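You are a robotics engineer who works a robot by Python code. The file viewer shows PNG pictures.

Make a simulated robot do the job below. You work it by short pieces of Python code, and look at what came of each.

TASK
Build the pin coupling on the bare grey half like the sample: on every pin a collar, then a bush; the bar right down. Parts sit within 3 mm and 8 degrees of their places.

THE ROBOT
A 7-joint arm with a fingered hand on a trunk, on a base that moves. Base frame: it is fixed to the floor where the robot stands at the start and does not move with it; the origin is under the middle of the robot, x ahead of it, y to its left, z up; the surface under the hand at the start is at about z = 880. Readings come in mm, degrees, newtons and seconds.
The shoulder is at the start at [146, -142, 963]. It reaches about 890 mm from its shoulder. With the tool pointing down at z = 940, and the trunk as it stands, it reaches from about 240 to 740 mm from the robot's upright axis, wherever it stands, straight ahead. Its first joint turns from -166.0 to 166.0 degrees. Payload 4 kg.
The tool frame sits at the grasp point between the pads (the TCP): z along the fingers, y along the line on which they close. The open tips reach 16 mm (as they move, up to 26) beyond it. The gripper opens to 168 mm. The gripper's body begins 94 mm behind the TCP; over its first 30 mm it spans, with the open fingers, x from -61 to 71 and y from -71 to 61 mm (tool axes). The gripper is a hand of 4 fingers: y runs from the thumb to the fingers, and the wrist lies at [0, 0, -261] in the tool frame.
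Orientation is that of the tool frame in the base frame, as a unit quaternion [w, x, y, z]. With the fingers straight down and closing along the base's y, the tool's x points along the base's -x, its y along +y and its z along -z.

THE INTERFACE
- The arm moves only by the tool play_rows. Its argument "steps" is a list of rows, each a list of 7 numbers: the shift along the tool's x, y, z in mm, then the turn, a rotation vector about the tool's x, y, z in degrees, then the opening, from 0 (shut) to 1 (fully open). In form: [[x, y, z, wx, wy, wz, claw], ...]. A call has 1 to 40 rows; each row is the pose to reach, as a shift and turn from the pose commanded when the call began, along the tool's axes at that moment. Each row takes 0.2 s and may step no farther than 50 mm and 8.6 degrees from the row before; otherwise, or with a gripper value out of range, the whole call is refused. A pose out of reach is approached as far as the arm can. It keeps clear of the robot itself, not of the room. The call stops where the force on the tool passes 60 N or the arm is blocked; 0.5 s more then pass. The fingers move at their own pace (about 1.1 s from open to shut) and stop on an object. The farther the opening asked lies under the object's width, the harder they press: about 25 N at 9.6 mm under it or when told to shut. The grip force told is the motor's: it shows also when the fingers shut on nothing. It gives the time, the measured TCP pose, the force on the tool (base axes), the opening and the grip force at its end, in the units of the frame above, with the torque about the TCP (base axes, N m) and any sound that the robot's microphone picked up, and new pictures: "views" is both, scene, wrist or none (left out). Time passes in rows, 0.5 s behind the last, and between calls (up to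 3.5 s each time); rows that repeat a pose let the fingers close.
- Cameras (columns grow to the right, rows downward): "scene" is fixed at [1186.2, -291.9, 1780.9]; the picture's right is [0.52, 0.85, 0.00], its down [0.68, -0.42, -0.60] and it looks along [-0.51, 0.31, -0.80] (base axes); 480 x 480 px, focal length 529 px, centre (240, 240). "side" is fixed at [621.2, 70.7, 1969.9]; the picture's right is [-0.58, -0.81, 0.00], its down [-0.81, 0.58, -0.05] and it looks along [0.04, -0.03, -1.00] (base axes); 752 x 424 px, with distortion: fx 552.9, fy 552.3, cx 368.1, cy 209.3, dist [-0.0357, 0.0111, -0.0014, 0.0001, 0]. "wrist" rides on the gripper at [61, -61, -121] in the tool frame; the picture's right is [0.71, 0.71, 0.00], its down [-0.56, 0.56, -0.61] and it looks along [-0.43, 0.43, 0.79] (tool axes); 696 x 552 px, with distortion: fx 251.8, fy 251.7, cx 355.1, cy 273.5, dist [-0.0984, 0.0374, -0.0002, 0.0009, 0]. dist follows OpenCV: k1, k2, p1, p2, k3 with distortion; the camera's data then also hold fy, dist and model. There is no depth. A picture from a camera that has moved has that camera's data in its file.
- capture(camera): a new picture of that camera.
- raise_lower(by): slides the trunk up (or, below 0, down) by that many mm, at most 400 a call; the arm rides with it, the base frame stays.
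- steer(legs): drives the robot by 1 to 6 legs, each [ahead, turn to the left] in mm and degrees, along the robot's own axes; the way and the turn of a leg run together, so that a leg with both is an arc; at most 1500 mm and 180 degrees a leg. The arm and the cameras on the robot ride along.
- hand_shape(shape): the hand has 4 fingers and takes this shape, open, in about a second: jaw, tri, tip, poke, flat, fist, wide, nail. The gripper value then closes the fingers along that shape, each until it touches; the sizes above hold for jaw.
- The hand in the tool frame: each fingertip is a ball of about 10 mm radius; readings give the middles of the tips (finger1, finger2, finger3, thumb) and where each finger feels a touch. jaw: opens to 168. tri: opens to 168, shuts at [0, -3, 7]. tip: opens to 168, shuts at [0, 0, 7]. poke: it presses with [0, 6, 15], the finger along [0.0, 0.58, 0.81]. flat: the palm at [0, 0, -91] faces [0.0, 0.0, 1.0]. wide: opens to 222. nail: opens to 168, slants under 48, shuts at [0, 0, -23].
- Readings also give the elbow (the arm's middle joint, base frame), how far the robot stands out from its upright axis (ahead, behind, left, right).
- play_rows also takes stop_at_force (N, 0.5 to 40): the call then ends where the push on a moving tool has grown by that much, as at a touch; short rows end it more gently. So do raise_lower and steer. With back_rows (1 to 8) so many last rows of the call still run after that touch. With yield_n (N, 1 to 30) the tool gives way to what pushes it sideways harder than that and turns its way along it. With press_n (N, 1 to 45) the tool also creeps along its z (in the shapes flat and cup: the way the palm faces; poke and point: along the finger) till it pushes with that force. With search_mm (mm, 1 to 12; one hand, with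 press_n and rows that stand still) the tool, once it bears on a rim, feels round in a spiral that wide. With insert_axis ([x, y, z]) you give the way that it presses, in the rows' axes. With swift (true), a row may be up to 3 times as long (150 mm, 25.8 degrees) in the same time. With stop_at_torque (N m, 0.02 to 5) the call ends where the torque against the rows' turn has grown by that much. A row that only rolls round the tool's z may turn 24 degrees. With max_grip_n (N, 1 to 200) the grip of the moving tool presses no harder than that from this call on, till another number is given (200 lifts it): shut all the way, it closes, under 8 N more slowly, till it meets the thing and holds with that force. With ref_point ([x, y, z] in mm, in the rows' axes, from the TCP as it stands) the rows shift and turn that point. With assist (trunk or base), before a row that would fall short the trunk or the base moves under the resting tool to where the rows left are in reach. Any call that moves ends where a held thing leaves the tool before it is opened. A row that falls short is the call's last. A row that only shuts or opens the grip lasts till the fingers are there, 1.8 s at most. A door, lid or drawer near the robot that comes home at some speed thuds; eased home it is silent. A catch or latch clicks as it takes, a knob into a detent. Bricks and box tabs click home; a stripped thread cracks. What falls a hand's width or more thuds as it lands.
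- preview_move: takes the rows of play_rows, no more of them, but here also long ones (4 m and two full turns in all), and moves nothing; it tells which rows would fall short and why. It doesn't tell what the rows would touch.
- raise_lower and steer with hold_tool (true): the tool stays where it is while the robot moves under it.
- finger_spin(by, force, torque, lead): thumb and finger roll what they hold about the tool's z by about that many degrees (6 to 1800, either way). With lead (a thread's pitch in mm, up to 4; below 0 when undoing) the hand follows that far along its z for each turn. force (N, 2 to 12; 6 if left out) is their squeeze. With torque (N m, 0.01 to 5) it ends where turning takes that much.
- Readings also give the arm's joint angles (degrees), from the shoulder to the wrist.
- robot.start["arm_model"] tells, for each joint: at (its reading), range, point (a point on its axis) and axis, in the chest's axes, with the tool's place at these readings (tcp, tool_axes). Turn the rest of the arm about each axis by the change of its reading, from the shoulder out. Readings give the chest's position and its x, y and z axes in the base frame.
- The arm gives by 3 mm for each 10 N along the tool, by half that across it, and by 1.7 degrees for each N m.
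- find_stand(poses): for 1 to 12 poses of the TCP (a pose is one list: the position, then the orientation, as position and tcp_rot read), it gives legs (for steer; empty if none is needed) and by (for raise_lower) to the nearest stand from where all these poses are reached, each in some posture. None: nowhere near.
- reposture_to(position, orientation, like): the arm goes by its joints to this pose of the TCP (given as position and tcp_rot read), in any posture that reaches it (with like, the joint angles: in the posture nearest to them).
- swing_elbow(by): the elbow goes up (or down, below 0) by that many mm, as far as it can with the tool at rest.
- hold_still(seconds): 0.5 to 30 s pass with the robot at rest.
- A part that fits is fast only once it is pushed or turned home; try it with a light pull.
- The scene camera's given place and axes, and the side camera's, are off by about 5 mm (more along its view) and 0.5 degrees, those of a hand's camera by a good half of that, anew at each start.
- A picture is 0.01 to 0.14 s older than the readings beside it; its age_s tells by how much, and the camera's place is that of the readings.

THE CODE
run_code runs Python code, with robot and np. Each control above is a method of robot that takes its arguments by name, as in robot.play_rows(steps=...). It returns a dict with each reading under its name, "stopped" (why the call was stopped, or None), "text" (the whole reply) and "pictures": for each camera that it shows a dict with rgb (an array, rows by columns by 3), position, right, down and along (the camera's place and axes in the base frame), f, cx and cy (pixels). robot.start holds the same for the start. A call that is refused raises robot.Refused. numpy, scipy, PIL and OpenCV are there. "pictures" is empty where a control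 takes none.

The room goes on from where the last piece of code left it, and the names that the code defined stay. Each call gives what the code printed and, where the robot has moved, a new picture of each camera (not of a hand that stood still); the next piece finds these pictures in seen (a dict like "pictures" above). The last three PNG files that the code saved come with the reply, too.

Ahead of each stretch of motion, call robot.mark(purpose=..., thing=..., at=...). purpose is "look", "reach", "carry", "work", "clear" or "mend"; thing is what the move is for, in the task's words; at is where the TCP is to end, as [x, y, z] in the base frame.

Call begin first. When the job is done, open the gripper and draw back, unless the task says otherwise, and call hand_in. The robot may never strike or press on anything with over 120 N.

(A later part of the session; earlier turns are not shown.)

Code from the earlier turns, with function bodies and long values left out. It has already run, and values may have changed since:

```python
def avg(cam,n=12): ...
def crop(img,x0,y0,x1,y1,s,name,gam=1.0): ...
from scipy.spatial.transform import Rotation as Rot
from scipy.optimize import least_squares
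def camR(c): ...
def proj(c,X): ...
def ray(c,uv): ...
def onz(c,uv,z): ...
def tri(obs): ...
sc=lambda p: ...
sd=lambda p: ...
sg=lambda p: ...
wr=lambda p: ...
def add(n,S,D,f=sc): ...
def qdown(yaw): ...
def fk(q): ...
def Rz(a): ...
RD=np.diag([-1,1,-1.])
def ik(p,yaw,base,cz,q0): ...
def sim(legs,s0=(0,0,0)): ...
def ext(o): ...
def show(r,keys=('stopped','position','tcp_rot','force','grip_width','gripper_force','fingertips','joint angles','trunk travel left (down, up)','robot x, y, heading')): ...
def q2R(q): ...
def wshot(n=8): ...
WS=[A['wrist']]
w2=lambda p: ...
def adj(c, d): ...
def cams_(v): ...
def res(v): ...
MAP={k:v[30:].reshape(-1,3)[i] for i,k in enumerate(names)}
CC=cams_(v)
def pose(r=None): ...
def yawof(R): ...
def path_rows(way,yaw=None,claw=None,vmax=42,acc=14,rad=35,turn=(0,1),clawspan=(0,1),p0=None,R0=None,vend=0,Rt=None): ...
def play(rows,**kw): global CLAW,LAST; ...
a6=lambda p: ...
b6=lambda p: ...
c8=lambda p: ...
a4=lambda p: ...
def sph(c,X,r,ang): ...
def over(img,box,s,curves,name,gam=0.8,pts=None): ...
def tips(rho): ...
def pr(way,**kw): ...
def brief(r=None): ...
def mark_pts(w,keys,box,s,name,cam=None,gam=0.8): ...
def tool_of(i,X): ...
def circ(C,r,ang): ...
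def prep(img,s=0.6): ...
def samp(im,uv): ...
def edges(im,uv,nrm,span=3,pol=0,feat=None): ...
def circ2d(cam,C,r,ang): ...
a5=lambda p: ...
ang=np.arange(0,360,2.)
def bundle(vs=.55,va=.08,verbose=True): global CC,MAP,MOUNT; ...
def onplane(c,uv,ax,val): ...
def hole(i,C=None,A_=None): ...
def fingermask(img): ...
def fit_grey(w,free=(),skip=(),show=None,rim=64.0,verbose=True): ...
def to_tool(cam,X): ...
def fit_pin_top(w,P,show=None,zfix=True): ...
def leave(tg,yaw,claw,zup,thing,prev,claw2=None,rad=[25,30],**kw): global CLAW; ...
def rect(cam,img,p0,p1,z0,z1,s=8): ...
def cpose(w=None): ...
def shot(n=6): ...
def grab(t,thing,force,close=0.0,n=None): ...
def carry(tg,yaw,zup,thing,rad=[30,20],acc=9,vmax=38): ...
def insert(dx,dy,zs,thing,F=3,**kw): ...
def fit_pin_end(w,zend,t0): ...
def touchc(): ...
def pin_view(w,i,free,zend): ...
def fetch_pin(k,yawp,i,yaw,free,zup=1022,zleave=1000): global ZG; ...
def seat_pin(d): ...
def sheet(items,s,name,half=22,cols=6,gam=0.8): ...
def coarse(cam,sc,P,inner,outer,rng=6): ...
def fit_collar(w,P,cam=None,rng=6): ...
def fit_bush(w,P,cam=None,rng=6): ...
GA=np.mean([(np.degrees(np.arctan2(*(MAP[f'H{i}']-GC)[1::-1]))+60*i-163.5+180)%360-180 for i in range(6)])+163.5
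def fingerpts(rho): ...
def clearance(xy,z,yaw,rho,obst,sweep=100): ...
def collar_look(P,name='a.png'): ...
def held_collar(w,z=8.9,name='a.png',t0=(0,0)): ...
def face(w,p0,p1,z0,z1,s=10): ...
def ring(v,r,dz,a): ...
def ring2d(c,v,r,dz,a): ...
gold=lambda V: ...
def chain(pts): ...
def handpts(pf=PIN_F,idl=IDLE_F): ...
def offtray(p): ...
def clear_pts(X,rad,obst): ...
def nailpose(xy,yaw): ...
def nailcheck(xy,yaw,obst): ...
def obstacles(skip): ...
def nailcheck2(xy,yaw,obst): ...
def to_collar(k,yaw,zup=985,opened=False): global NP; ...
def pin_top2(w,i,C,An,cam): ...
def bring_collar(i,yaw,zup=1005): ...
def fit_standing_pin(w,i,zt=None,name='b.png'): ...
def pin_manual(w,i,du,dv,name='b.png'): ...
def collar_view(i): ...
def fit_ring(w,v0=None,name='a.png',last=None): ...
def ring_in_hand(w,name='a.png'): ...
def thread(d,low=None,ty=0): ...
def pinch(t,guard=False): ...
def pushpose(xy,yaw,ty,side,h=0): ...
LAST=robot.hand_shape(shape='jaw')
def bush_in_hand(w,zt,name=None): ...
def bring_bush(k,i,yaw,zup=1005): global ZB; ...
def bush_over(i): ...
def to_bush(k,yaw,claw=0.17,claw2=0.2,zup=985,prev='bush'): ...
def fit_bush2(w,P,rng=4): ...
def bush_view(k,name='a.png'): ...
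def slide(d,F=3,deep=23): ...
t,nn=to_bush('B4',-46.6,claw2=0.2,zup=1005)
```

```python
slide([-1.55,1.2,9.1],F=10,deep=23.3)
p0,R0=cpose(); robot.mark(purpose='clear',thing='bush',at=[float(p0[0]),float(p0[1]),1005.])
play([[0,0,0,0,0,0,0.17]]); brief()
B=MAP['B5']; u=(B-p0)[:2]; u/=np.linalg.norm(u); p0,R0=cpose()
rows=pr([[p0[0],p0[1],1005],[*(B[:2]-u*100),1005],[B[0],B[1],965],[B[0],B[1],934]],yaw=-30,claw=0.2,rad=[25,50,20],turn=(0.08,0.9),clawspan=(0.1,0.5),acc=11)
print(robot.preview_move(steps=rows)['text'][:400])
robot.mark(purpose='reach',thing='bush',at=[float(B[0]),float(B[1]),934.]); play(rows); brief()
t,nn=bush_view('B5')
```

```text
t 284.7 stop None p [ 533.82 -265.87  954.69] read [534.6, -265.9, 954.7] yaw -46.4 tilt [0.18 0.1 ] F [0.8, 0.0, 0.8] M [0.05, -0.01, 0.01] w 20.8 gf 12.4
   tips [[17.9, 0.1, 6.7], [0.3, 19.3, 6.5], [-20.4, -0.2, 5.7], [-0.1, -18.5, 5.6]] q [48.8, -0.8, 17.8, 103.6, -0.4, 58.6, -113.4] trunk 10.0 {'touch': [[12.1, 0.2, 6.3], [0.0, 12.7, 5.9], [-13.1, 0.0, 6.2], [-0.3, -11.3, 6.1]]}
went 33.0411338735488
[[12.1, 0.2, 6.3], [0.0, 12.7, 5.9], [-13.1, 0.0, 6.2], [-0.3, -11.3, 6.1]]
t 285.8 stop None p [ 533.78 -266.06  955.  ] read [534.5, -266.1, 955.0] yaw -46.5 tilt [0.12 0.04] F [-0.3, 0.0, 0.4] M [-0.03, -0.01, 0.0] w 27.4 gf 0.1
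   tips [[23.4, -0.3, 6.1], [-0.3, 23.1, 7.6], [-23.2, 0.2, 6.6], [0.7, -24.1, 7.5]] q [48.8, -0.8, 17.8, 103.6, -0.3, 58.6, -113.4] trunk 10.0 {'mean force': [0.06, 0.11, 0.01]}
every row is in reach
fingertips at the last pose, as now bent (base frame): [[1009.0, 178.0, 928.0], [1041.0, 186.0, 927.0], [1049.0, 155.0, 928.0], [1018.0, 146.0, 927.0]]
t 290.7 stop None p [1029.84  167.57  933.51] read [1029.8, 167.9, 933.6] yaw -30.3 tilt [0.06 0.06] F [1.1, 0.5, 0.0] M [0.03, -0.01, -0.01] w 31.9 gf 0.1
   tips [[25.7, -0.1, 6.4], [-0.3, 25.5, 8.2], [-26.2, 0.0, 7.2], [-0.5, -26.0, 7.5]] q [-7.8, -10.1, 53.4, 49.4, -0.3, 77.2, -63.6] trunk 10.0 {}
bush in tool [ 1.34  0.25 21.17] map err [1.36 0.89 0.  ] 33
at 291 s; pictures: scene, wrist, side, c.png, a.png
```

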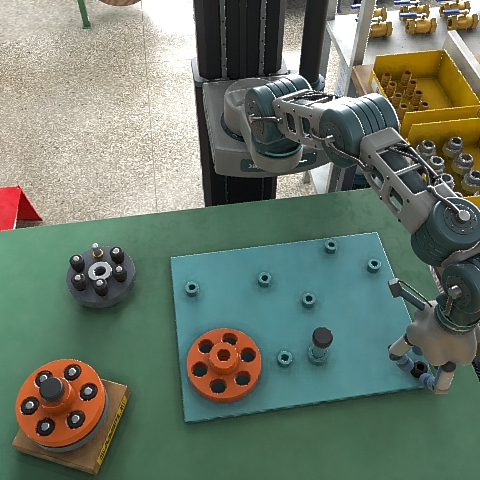

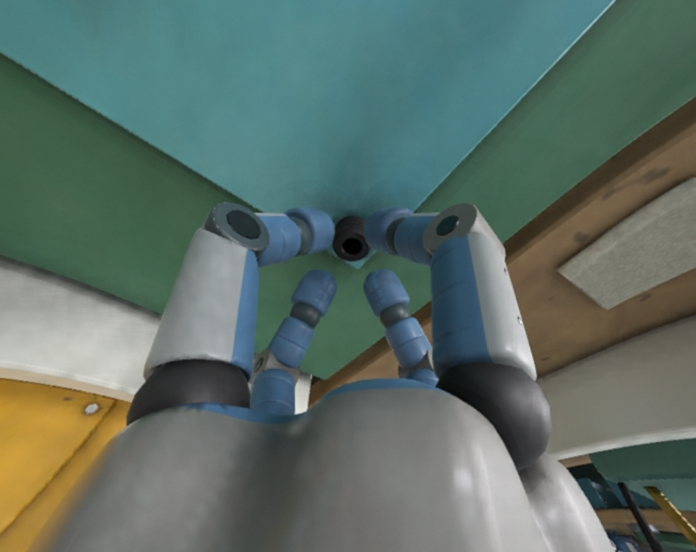

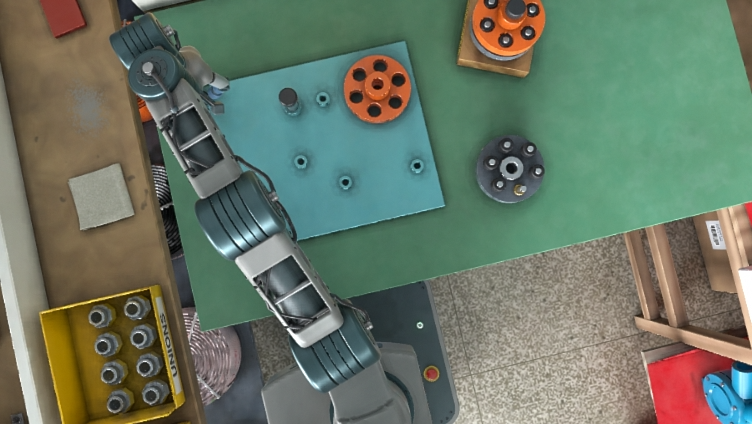

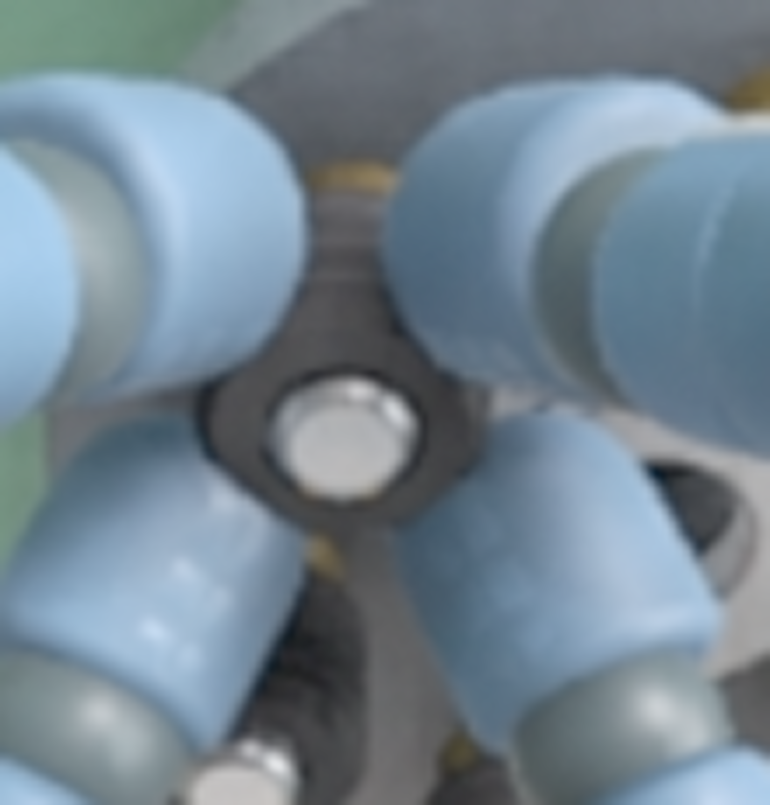

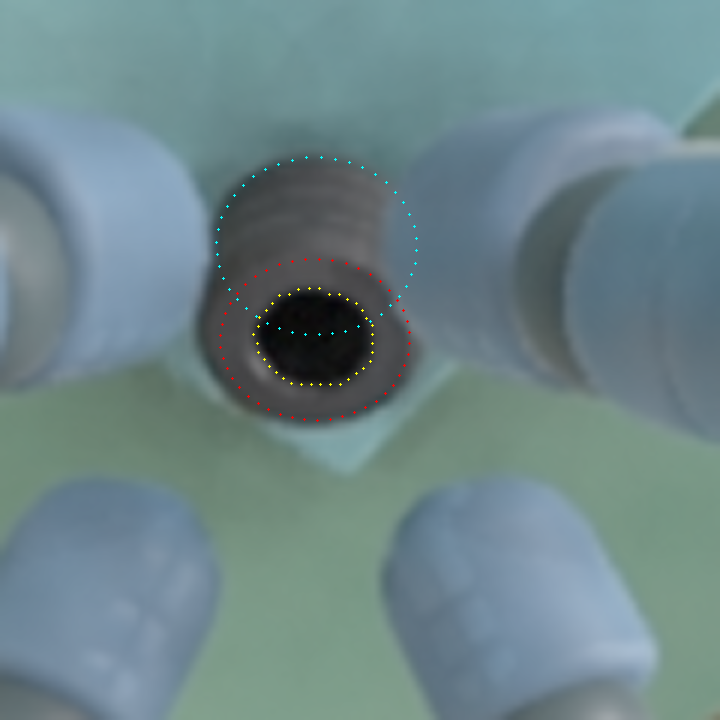

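```python
grab(t+[0.6,-0.8,-1.5],'bush',12); assert all(LAST['touch'])
p0,R0=cpose(); ZB=p0[2]-MAP['B5'][2]; w=shot(); Bt=bush_in_hand(w,ZB); h=hole(0); yaw=-16.6
tg=np.r_[h[:2],954.3+9+22.4+ZB]-Rz(yaw)@RD@[Bt[0],Bt[1],0]; u=(tg-p0)[:2]; u/=np.linalg.norm(u)
rows=pr([[p0[0],p0[1],962],[*(p0[:2]+u*95),1013],[tg[0],tg[1],1013],tg],yaw=yaw,rad=[30,40,22],turn=(0.08,0.9),acc=9,vmax=38)
print(robot.preview_move(steps=rows)['text'][:100])
robot.mark(purpose='carry',thing='bush',at=[float(x) for x in tg]); play(rows); brief(); d=bush_over(0)
```

```text
t 292.4 stop None p [1027.15  167.24  914.43] read [1027.4, 166.9, 915.4] yaw -30.2 tilt [0.08 0.04] F [0.0, 0.0, 0.5] M [-0.01, 0.03, -0.01] w 21.9 gf 11.9
   tips [[18.9, 0.3, 6.8], [-0.2, 19.8, 5.4], [-20.0, 0.1, 6.2], [0.5, -19.1, 6.0]] q [-7.2, -10.9, 53.6, 52.9, -0.2, 73.4, -63.5] trunk 10.0 {'touch': [[12.1, 0.4, 6.0], [-0.6, 13.0, 6.1], [-13.5, -1.0, 5.7], [0.9, -12.5, 5.7]]}
bush top in hand [-1.59  0.95  2.08] r 6.44 n 30 tips [-0.55  0.35]
every row is in reach
fingertips at the last pose, as now bent (base frame): [[505.0, -219.0, 982.0]
t 297.5 stop None p [ 523.79 -225.38  988.33] read [524.2, -225.3, 988.0] yaw -16.4 tilt [-0.3  -0.32] F [0.4, -0.3, 0.1] M [0.0, 0.04, 0.01] w 22.0 gf 11.5
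   tips [[18.1, 0.0, 6.0], [0.3, 19.4, 6.7], [-20.0, 0.1, 6.2], [0.5, -19.1, 6.0]] q [54.3, -10.3, 6.8, 111.1, 0.8, 62.1, -140.5] trunk 10.0 {'touch': [[11.8, 1.6, 6.9], [-0.4, 13.1, 5.8], [-12.7, -0.9, 6.3], [0.6, -12.7, 5.4]]}
bush top in hand [-1.86  1.34  2.08] r 6.27 n 26 tips [-0.95  0.15]
pin top [-0.46  2.53 34.04] shift [1.41 1.19 9.56]
at 297 s; pictures: scene, wrist, side, a.png, b.png
```

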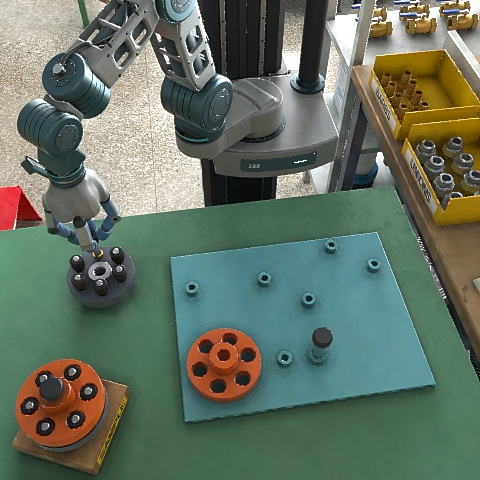

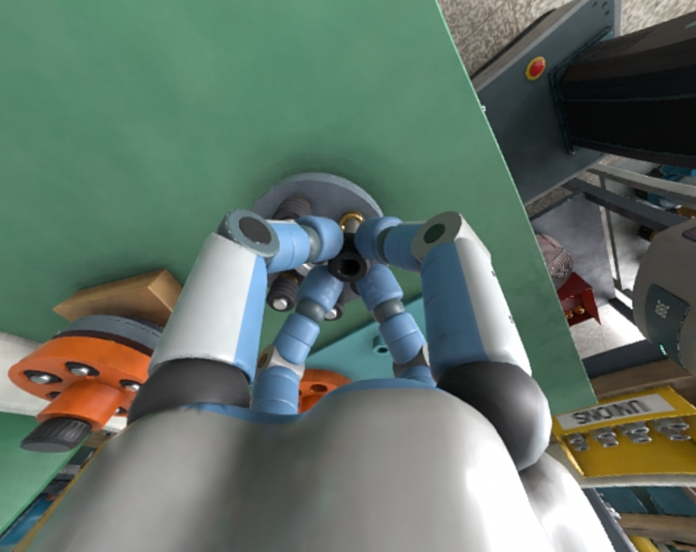

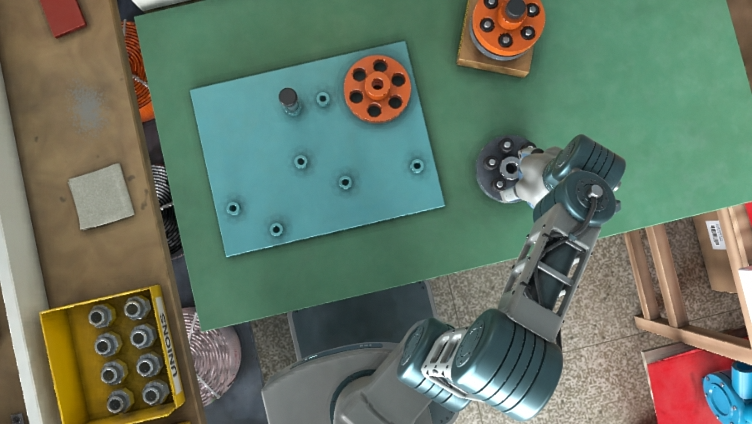

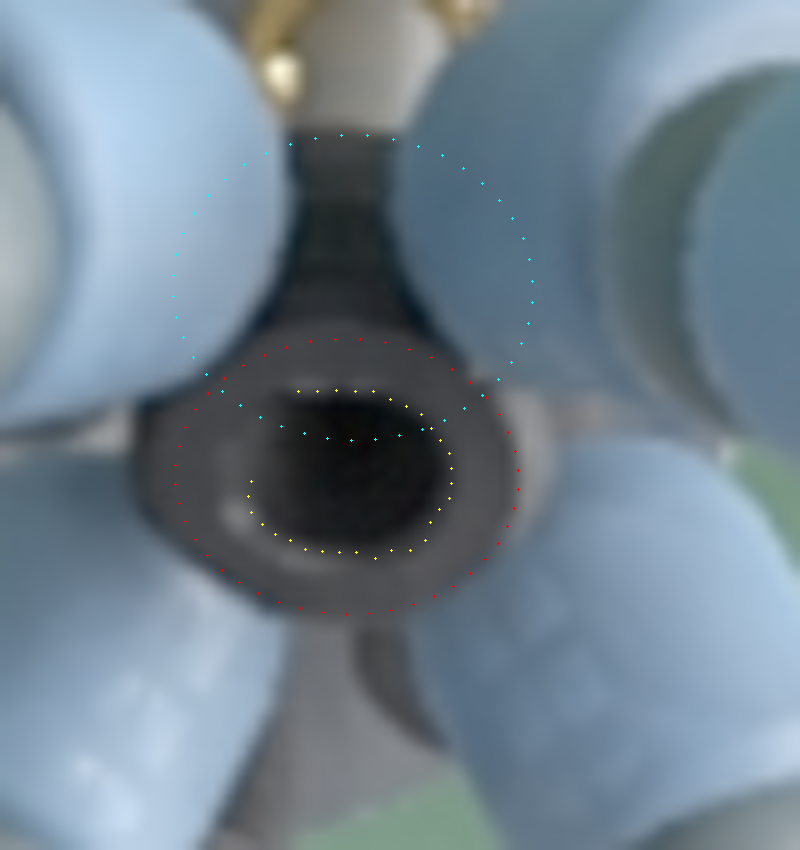

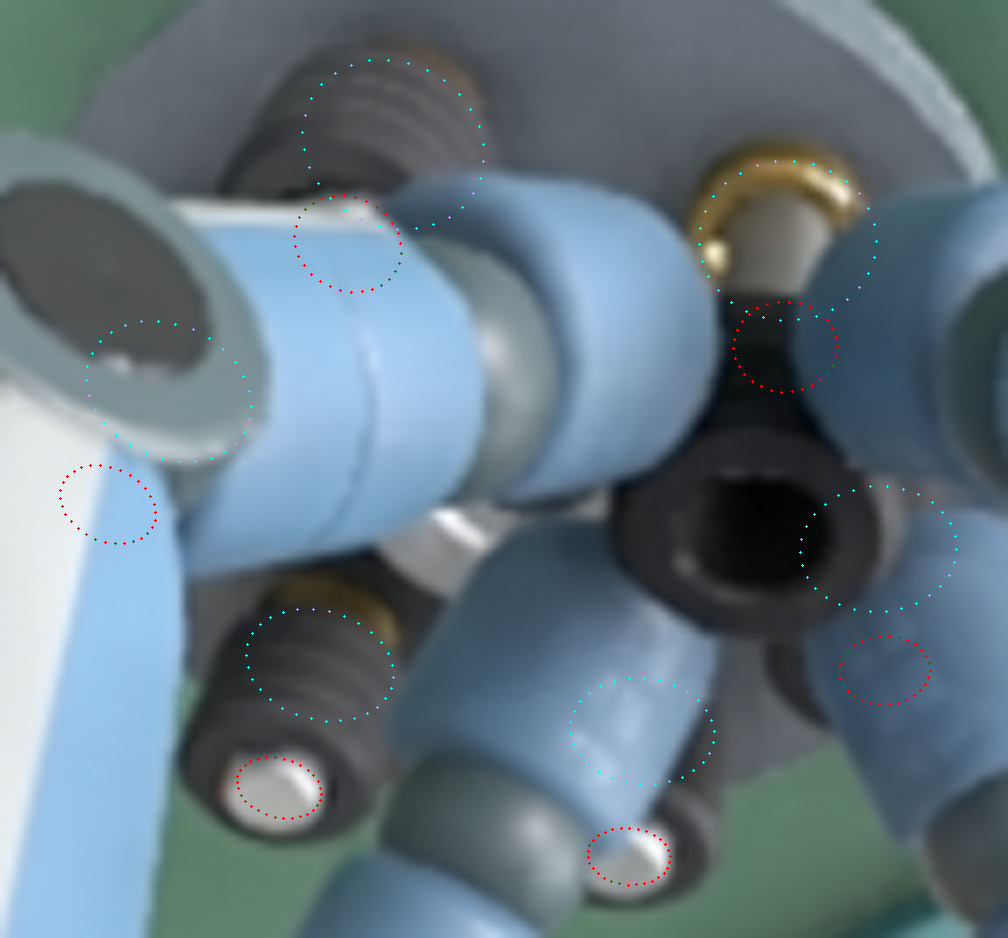

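```python
slide([0.7,1.2,9.7],F=10,deep=23.3)
S=avg('side',10); Sc=avg('scene',10)
print(type(S), MAP['O0'])
Simg=S['rgb'] if isinstance(S,dict) else S; Cimg=Sc['rgb'] if isinstance(Sc,dict) else Sc
crop(Simg,335,45,420,130,10,'a.png',0.8); crop(Cimg,0,320,270,480,5,'b.png',0.8)
```

```text
t 299.6 stop None p [ 523.62 -223.31  955.82] read [523.5, -222.7, 956.7] yaw -16.3 tilt [-0.24 -0.35] F [-0.1, -0.5, 1.0] M [-0.02, -0.03, 0.01] w 21.6 gf 11.8
   tips [[18.1, 0.0, 6.0], [0.3, 19.4, 6.7], [-20.0, 0.1, 6.2], [0.5, -19.1, 6.0]] q [54.4, -10.4, 9.2, 115.0, 0.6, 55.7, -140.2] trunk 10.0 {'touch': [[11.9, 0.7, 6.4], [-0.6, 12.5, 6.1], [-13.6, -0.7, 5.2], [1.3, -12.9, 5.5]]}
went 32.513362646246264
[[11.9, 0.7, 6.4], [-0.6, 12.5, 6.1], [-13.6, -0.7, 5.2], [1.3, -12.9, 5.5]]
<class 'dict'> [ 844.25 -120.34  940.24]
at 300 s; pictures: scene, wrist, side, c.png, a.png, b.png
```

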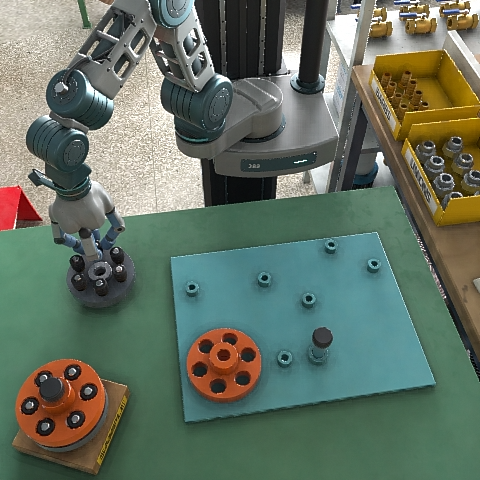

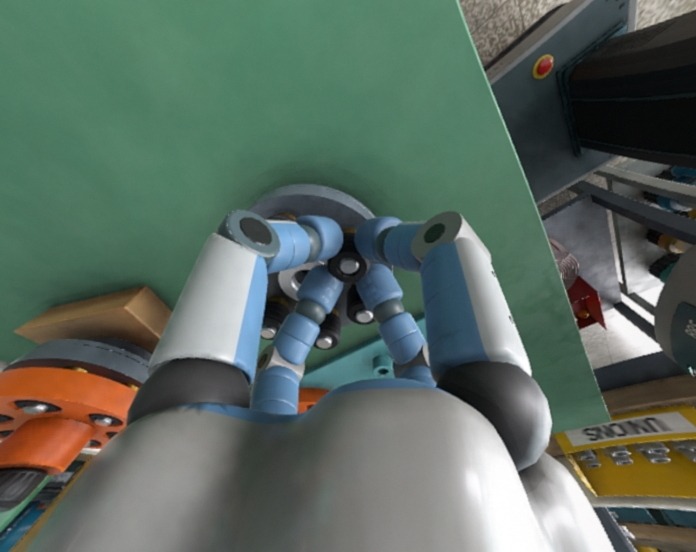

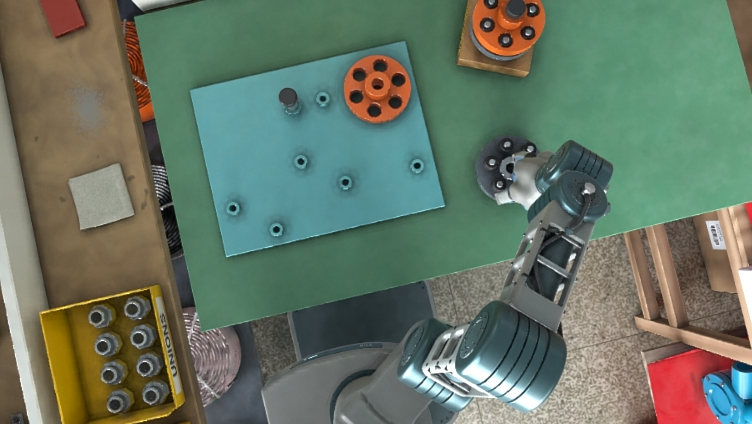

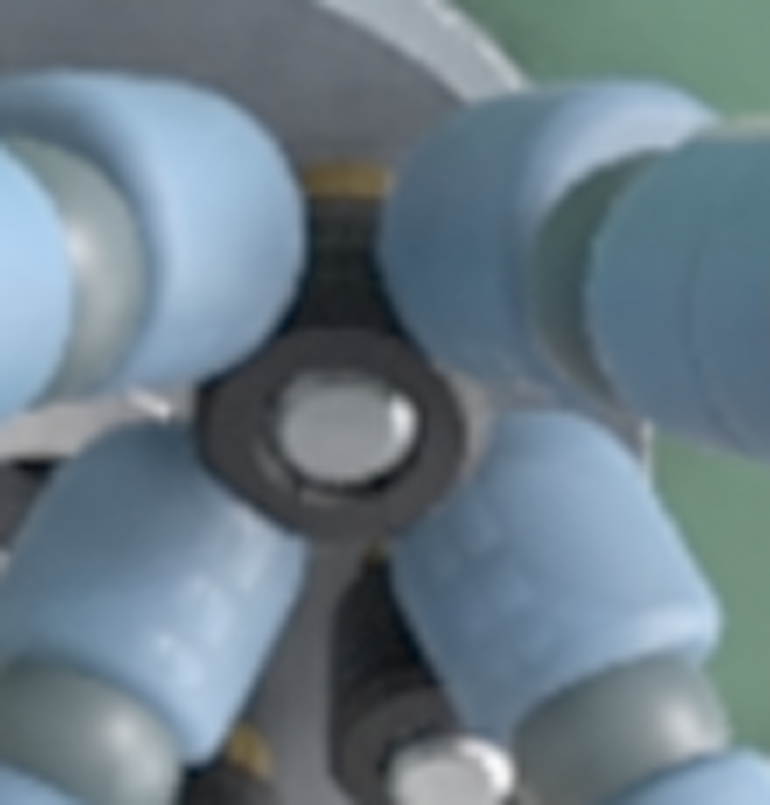

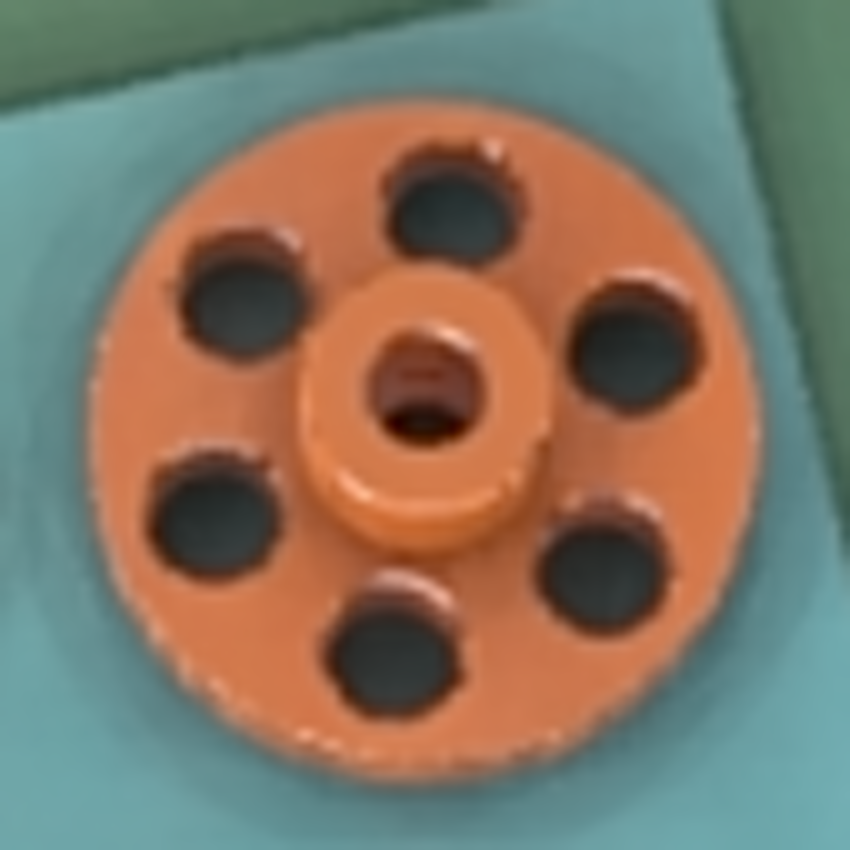

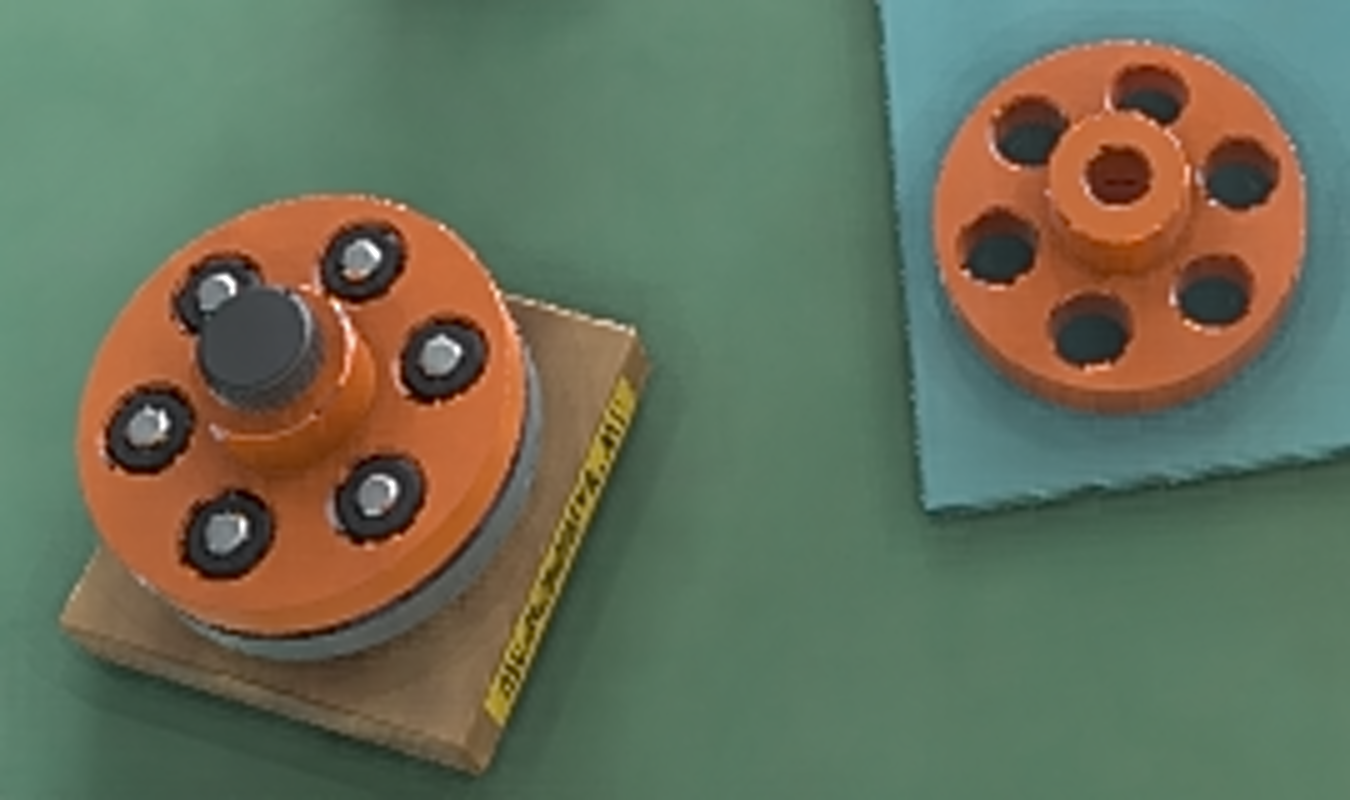

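```python
U=np.array([(452,203),(635,342),(602,565),(393,645),(215,511),(243,292)])/10+[335,45]
P=np.array([onz(CC['side'],u,913) for u in U]); c=P.mean(0); print(c,np.linalg.norm(P-c,axis=1),np.degrees(np.arctan2(*(P-c)[:,1::-1].T))%60)
for k,w in enumerate(WS):
    cam=adj(w,MOUNT); u=proj(cam,np.array([[844.3,-120.3,913.]]))[0]; dd=(np.array([844.3,-120.3,913.])-cam['position']); 
    if dd@cam['along']>0 and 60<u[0]<640 and 40<u[1]<330 and np.linalg.norm(dd)<260: print(k,u.round(),np.linalg.norm(dd).round())
```

```text
[[ 844.46 -121.2   913.  ]] [[32.72 30.26  0.  ]
 [10.33 43.26  0.  ]
 [42.4  12.32  0.  ]
 [31.7  29.9   0.  ]
 [ 9.79 42.74  0.  ]
 [41.92 13.2   0.  ]] [[12.76 13.43 13.79 13.33 12.9  12.52]]
19 [207. 229.] 210.0
at 300 s; pictures: none, as the robot has not moved
```

```python
P=P.reshape(-1,3); c=P.mean(0); OA=np.mean(np.degrees(np.arctan2((P-c)[:,1],(P-c)[:,0]))%60); print(OA,np.linalg.norm(P-c,axis=1))
O=MAP['O0']; yawp=-31.6-(GA-OA)%60+60; print(yawp)
assert -10<yawp<12
leave([O[0],O[1],964.],yawp,0.17,990,'orange half','bush',claw2=0.33,rad=[22,22])
w=shot(); cam=adj(w,MOUNT)
def omodel(C,An,zd=913.5,zh=940.2):
    D=np.r_[C[:2],zd]; H=np.r_[C[:2],zh]
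    return [circ(D,64.5,ang),circ(H,23,ang[::2]),circ(H,10.5,ang[::4])]+[circ(D+44*np.array([np.cos(np.radians(An+60*i)),np.sin(np.radians(An+60*i)),0]),13.5,ang[::4]) for i in range(6)]
over(w['rgb'],(235,130,470,340),5,[(proj(cam,X),(0,255,255)) for X in omodel(O,OA)],'a.png')
```

```text
16.878618356296275 [44.57 44.48 44.15 43.58 43.85 43.95]
1.868490312787479
t 300.8 stop None p [ 523.6  -223.52  955.75] read [523.5, -222.9, 956.6] yaw -16.4 tilt [-0.25 -0.36] F [0.4, -0.3, 0.6] M [-0.03, -0.03, 0.0] w 28.5 gf 0.0
   tips [[22.8, 0.2, 7.3], [-0.3, 23.3, 6.2], [-23.5, 0.3, 6.1], [-0.2, -23.4, 5.7]] q [54.4, -10.4, 9.2, 115.0, 0.7, 55.7, -140.2] trunk 10.0 {'mean force': [-0.02, 0.11, 0.13]}
t 303.8 stop None p [ 845.28 -121.86  965.27] read [845.1, -122.0, 965.3] yaw 1.6 tilt [0.21 0.13] F [0.2, -0.6, 0.5] M [0.01, 0.02, 0.01] w 55.8 gf 0.0
   tips [[37.2, 0.2, 7.3], [0.0, 36.8, 6.7], [-36.9, -0.3, 5.9], [-0.1, -37.6, 6.6]] q [26.2, -15.9, 33.2, 77.7, -0.6, 69.0, -123.5] trunk 10.0 {}
at 304 s; pictures: scene, wrist, side, a.png
```

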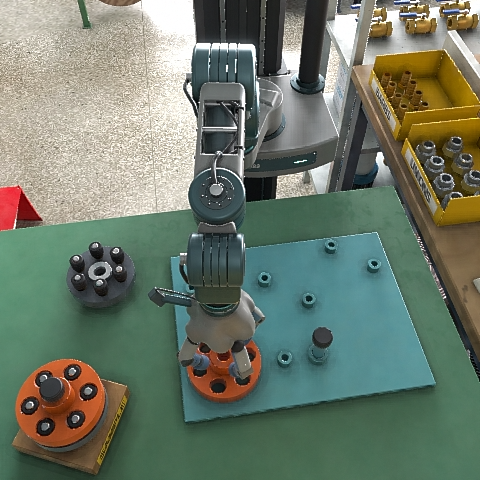

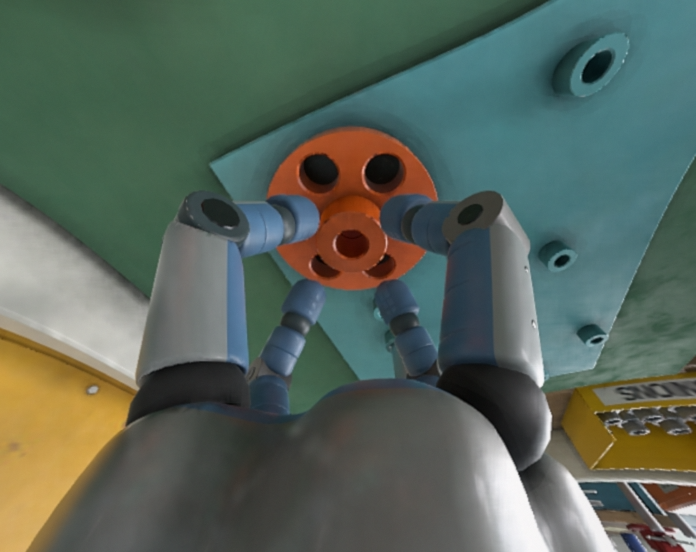

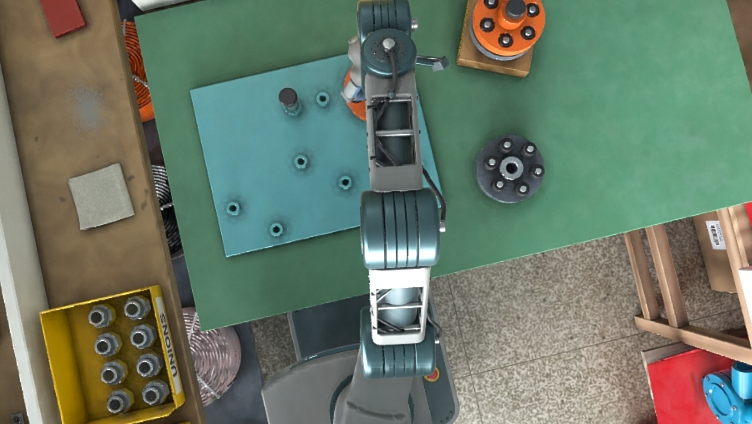

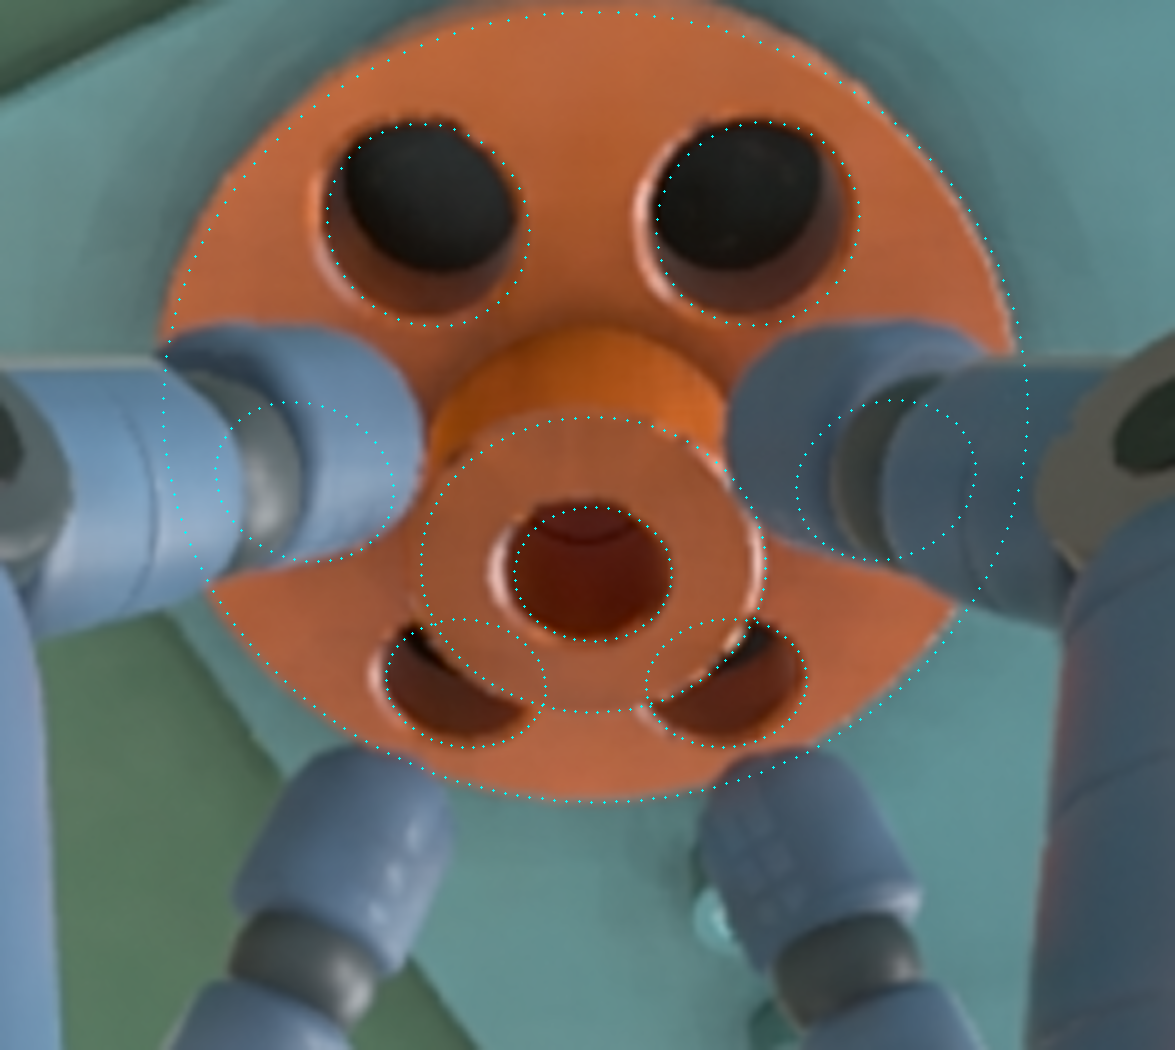

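```python
def opts(v,c,r_,dz,a):
    """orange half model; v = x,y,z (disc top), hole angle, tilt x, tilt y; c = hole index or None"""
    L=circ(np.r_[0,0,dz] if c is None else np.r_[44*np.cos(np.radians(v[3]+60*c)),44*np.sin(np.radians(v[3]+60*c)),dz],r_,a)
    return Rot.from_rotvec([v[4],v[5],0],degrees=True).apply(L)+v[:3]
ogf=lambda V:(V[...,0]-V[...,2])/(V.sum(-1)+40)*300
def fit_orange(w,v0,dims=(13.2,64.7,24.),free=False,name='a.png',st=0.3,sz=1.0,cam=None):
    cam=cam or adj(w,MOUNT); im=prep(w['rgb'],0.5); v=np.array(v0,float); dm=np.array(dims,float)
    ca=np.degrees(np.arctan2(*(cam['position']-v[:3])[1::-1]))
    def feats(v,dm):
        Fs=[(None,dm[1],-1.,ca+np.arange(75,286,3.),-1),(None,dm[1],-dm[2]+1,ca+np.arange(-30,31,3.),-1)]
        for c in range(6):
            if np.cos(np.radians(v0[3]+60*c-ca))>0.6:
                h=opts(np.array(v0,float),c,0,0,np.array([0.]))[0]; ha=np.degrees(np.arctan2(*(cam['position']-h)[1::-1]))
                Fs+=[(c,dm[0],-1.,ha+np.arange(-60,61,8.),1),(c,dm[0],-dm[2]+1,ha+180+np.arange(-55,56,8.),1)]
        return Fs
    for span in (4,2.5,1.5):
        D=[]
        for c,r_,dz,a,pol in feats(v,dm):
            u=proj(cam,opts(v,c,r_,dz,a)); tt=proj(cam,opts(v,c,r_,dz,a+1))-proj(cam,opts(v,c,r_,dz,a-1)); n=np.c_[tt[:,1],-tt[:,0]]; n/=np.linalg.norm(n,axis=1)[:,None]
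            n*=np.sign(((proj(cam,opts(v,c,r_+.3,dz,a))-u)*n).sum(1))[:,None]
            e,g=edges(im,u,n,span,pol,ogf); o=samp(im,e-pol*n*2.5); ok=(g>7)&(ogf(samp(im,e+pol*n*2))>25)&~((o[:,2]>o[:,1]*1.15)&(o[:,2]>70))
            D.append((ok,e,n))
        def f(x):
            vv=x[:6]; d_=x[6:]
            return np.r_[np.concatenate([((proj(cam,opts(vv,c,r_,dz,a))-e)*n).sum(1)[ok]/.3 for (c,r_,dz,a,pol),(ok,e,n) in zip(feats(vv,d_),D)]),(vv[2]-v0[2])/sz,(vv[4:]-v0[4:])/st,(d_-dims)/(np.array([.5,.5,2]) if free else .01)]
        s=least_squares(f,np.r_[v,dm],loss='soft_l1'); v=s.x[:6]; dm=s.x[6:]
    print('orange',v,'dims',dm,'n',[int(d_[0].sum()) for d_ in D],'med px',round(np.median(np.abs(s.fun))*.3,2))
    if name:
        cv=[(proj(cam,opts(v,c,r_,dz,ang[::3])),(0,255,255)) for c,r_,dz,a,pol in feats(v,dm)]+[(proj(cam,opts(v,None,r_,26.2,ang[::3])),(0,255,0)) for r_ in (23,10.5)]+[(e[ok],(255,255,0)) for ok,e,n in D]
        u=np.vstack([c[0] for c in cv]); box=(int(u[:,0].min())-8,int(u[:,1].min())-8,int(u[:,0].max())+8,int(u[:,1].max())+8); over(w['rgb'],box,5,cv,name)
    return v,dm,cam
vO,DM,cam=fit_orange(w,[O[0],O[1],913.5,OA,0,0],free=True,st=0.1)
print('hub top in tool',to_tool(cam,np.r_[vO[:2],940.2]))
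```

```text
orange [ 844.91 -121.31  912.81   16.87    0.     -0.74] dims [12.25 65.21 21.76] n [38, 19, 16, 14, 16, 14] med px 0.15
hub top in tool [ 0.45  0.51 25.07]
at 304 s; pictures: a.png
```

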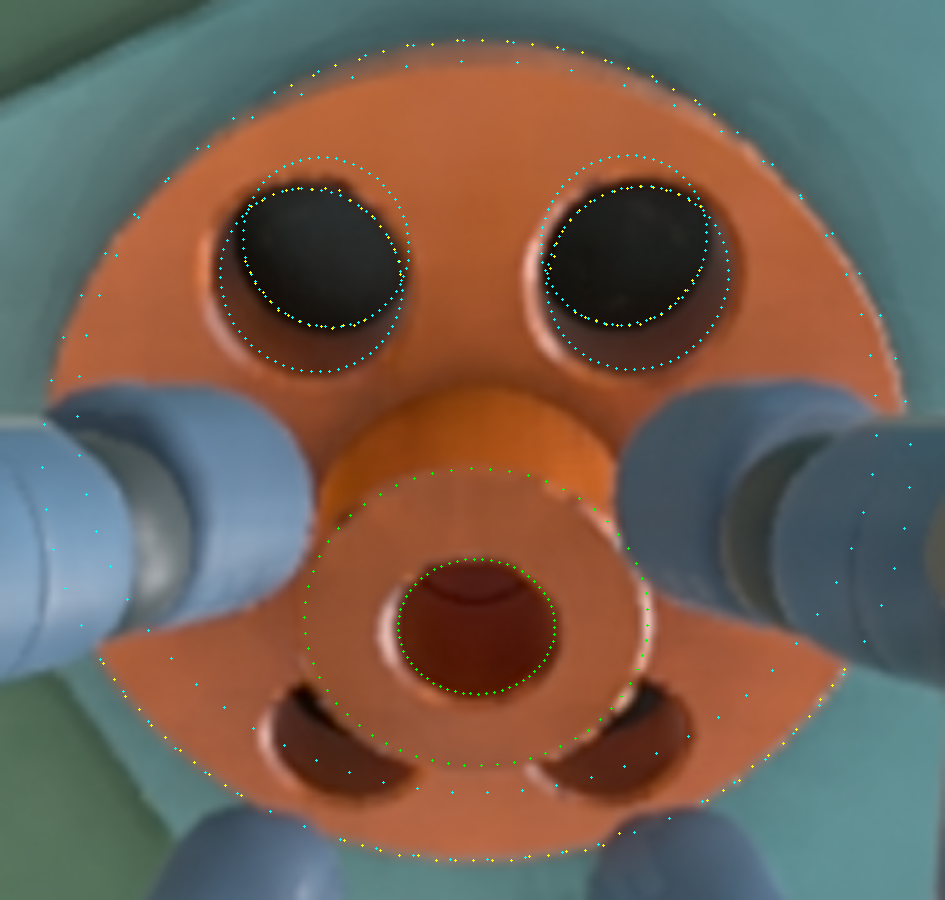

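```python
ogf=lambda V:(V[...,0]-V[...,2])*1.2
vO,DM,cam=fit_orange(w,[vO[0],vO[1],912.3,OA,0,0],dims=(13,64.8,22.4),free=True,st=0.01,sz=0.5,name='b.png')
t=to_tool(cam,np.r_[vO[:2],940.2]); print('hub top in tool',t)
grab(t+[0.4,-0.8,3.5],'orange half',30); print(LAST['touch'])
w=shot(); v1,_,cam=fit_orange(w,vO,dims=DM,st=1.0); print('in tool',to_tool(cam,v1[:3]),'hole angle - yaw',v1[3]-yawof(cpose()[1]))
```

```text
orange [ 845.4  -121.28  913.12   16.98    0.     -0.  ] dims [13.61 65.   23.52] n [38, 18, 16, 9, 16, 13] med px 0.19
hub top in tool [-0.04  0.53 25.08]
t 305.8 stop None p [ 843.82 -121.26  934.72] read [843.8, -121.4, 934.5] yaw 1.7 tilt [0.21 0.17] F [-0.1, -0.4, -0.3] M [0.08, 0.01, 0.01] w 42.4 gf 25.3
   tips [[28.9, 0.8, 6.5], [-0.3, 30.5, 5.5], [-29.5, -0.3, 5.7], [-0.2, -28.0, 6.9]] q [26.7, -16.3, 35.0, 80.9, -0.6, 64.0, -123.5] trunk 10.0 {'touch': [[21.1, 0.4, 5.5], [-0.1, 24.4, 6.5], [-24.2, 0.2, 7.1], [-0.3, -22.2, 6.0]]}
[[21.1, 0.4, 5.5], [-0.1, 24.4, 6.5], [-24.2, 0.2, 7.1], [-0.3, -22.2, 6.0]]
orange [ 844.9  -120.44  912.12   17.01    0.15   -0.42] dims [13.62 65.01 23.52] n [32, 21, 16, 14, 16, 14] med px 0.19
in tool [-1.01  0.72 22.6 ] hole angle - yaw 15.33009448730728
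at 306 s; pictures: scene, wrist, side, b.png, a.png
```

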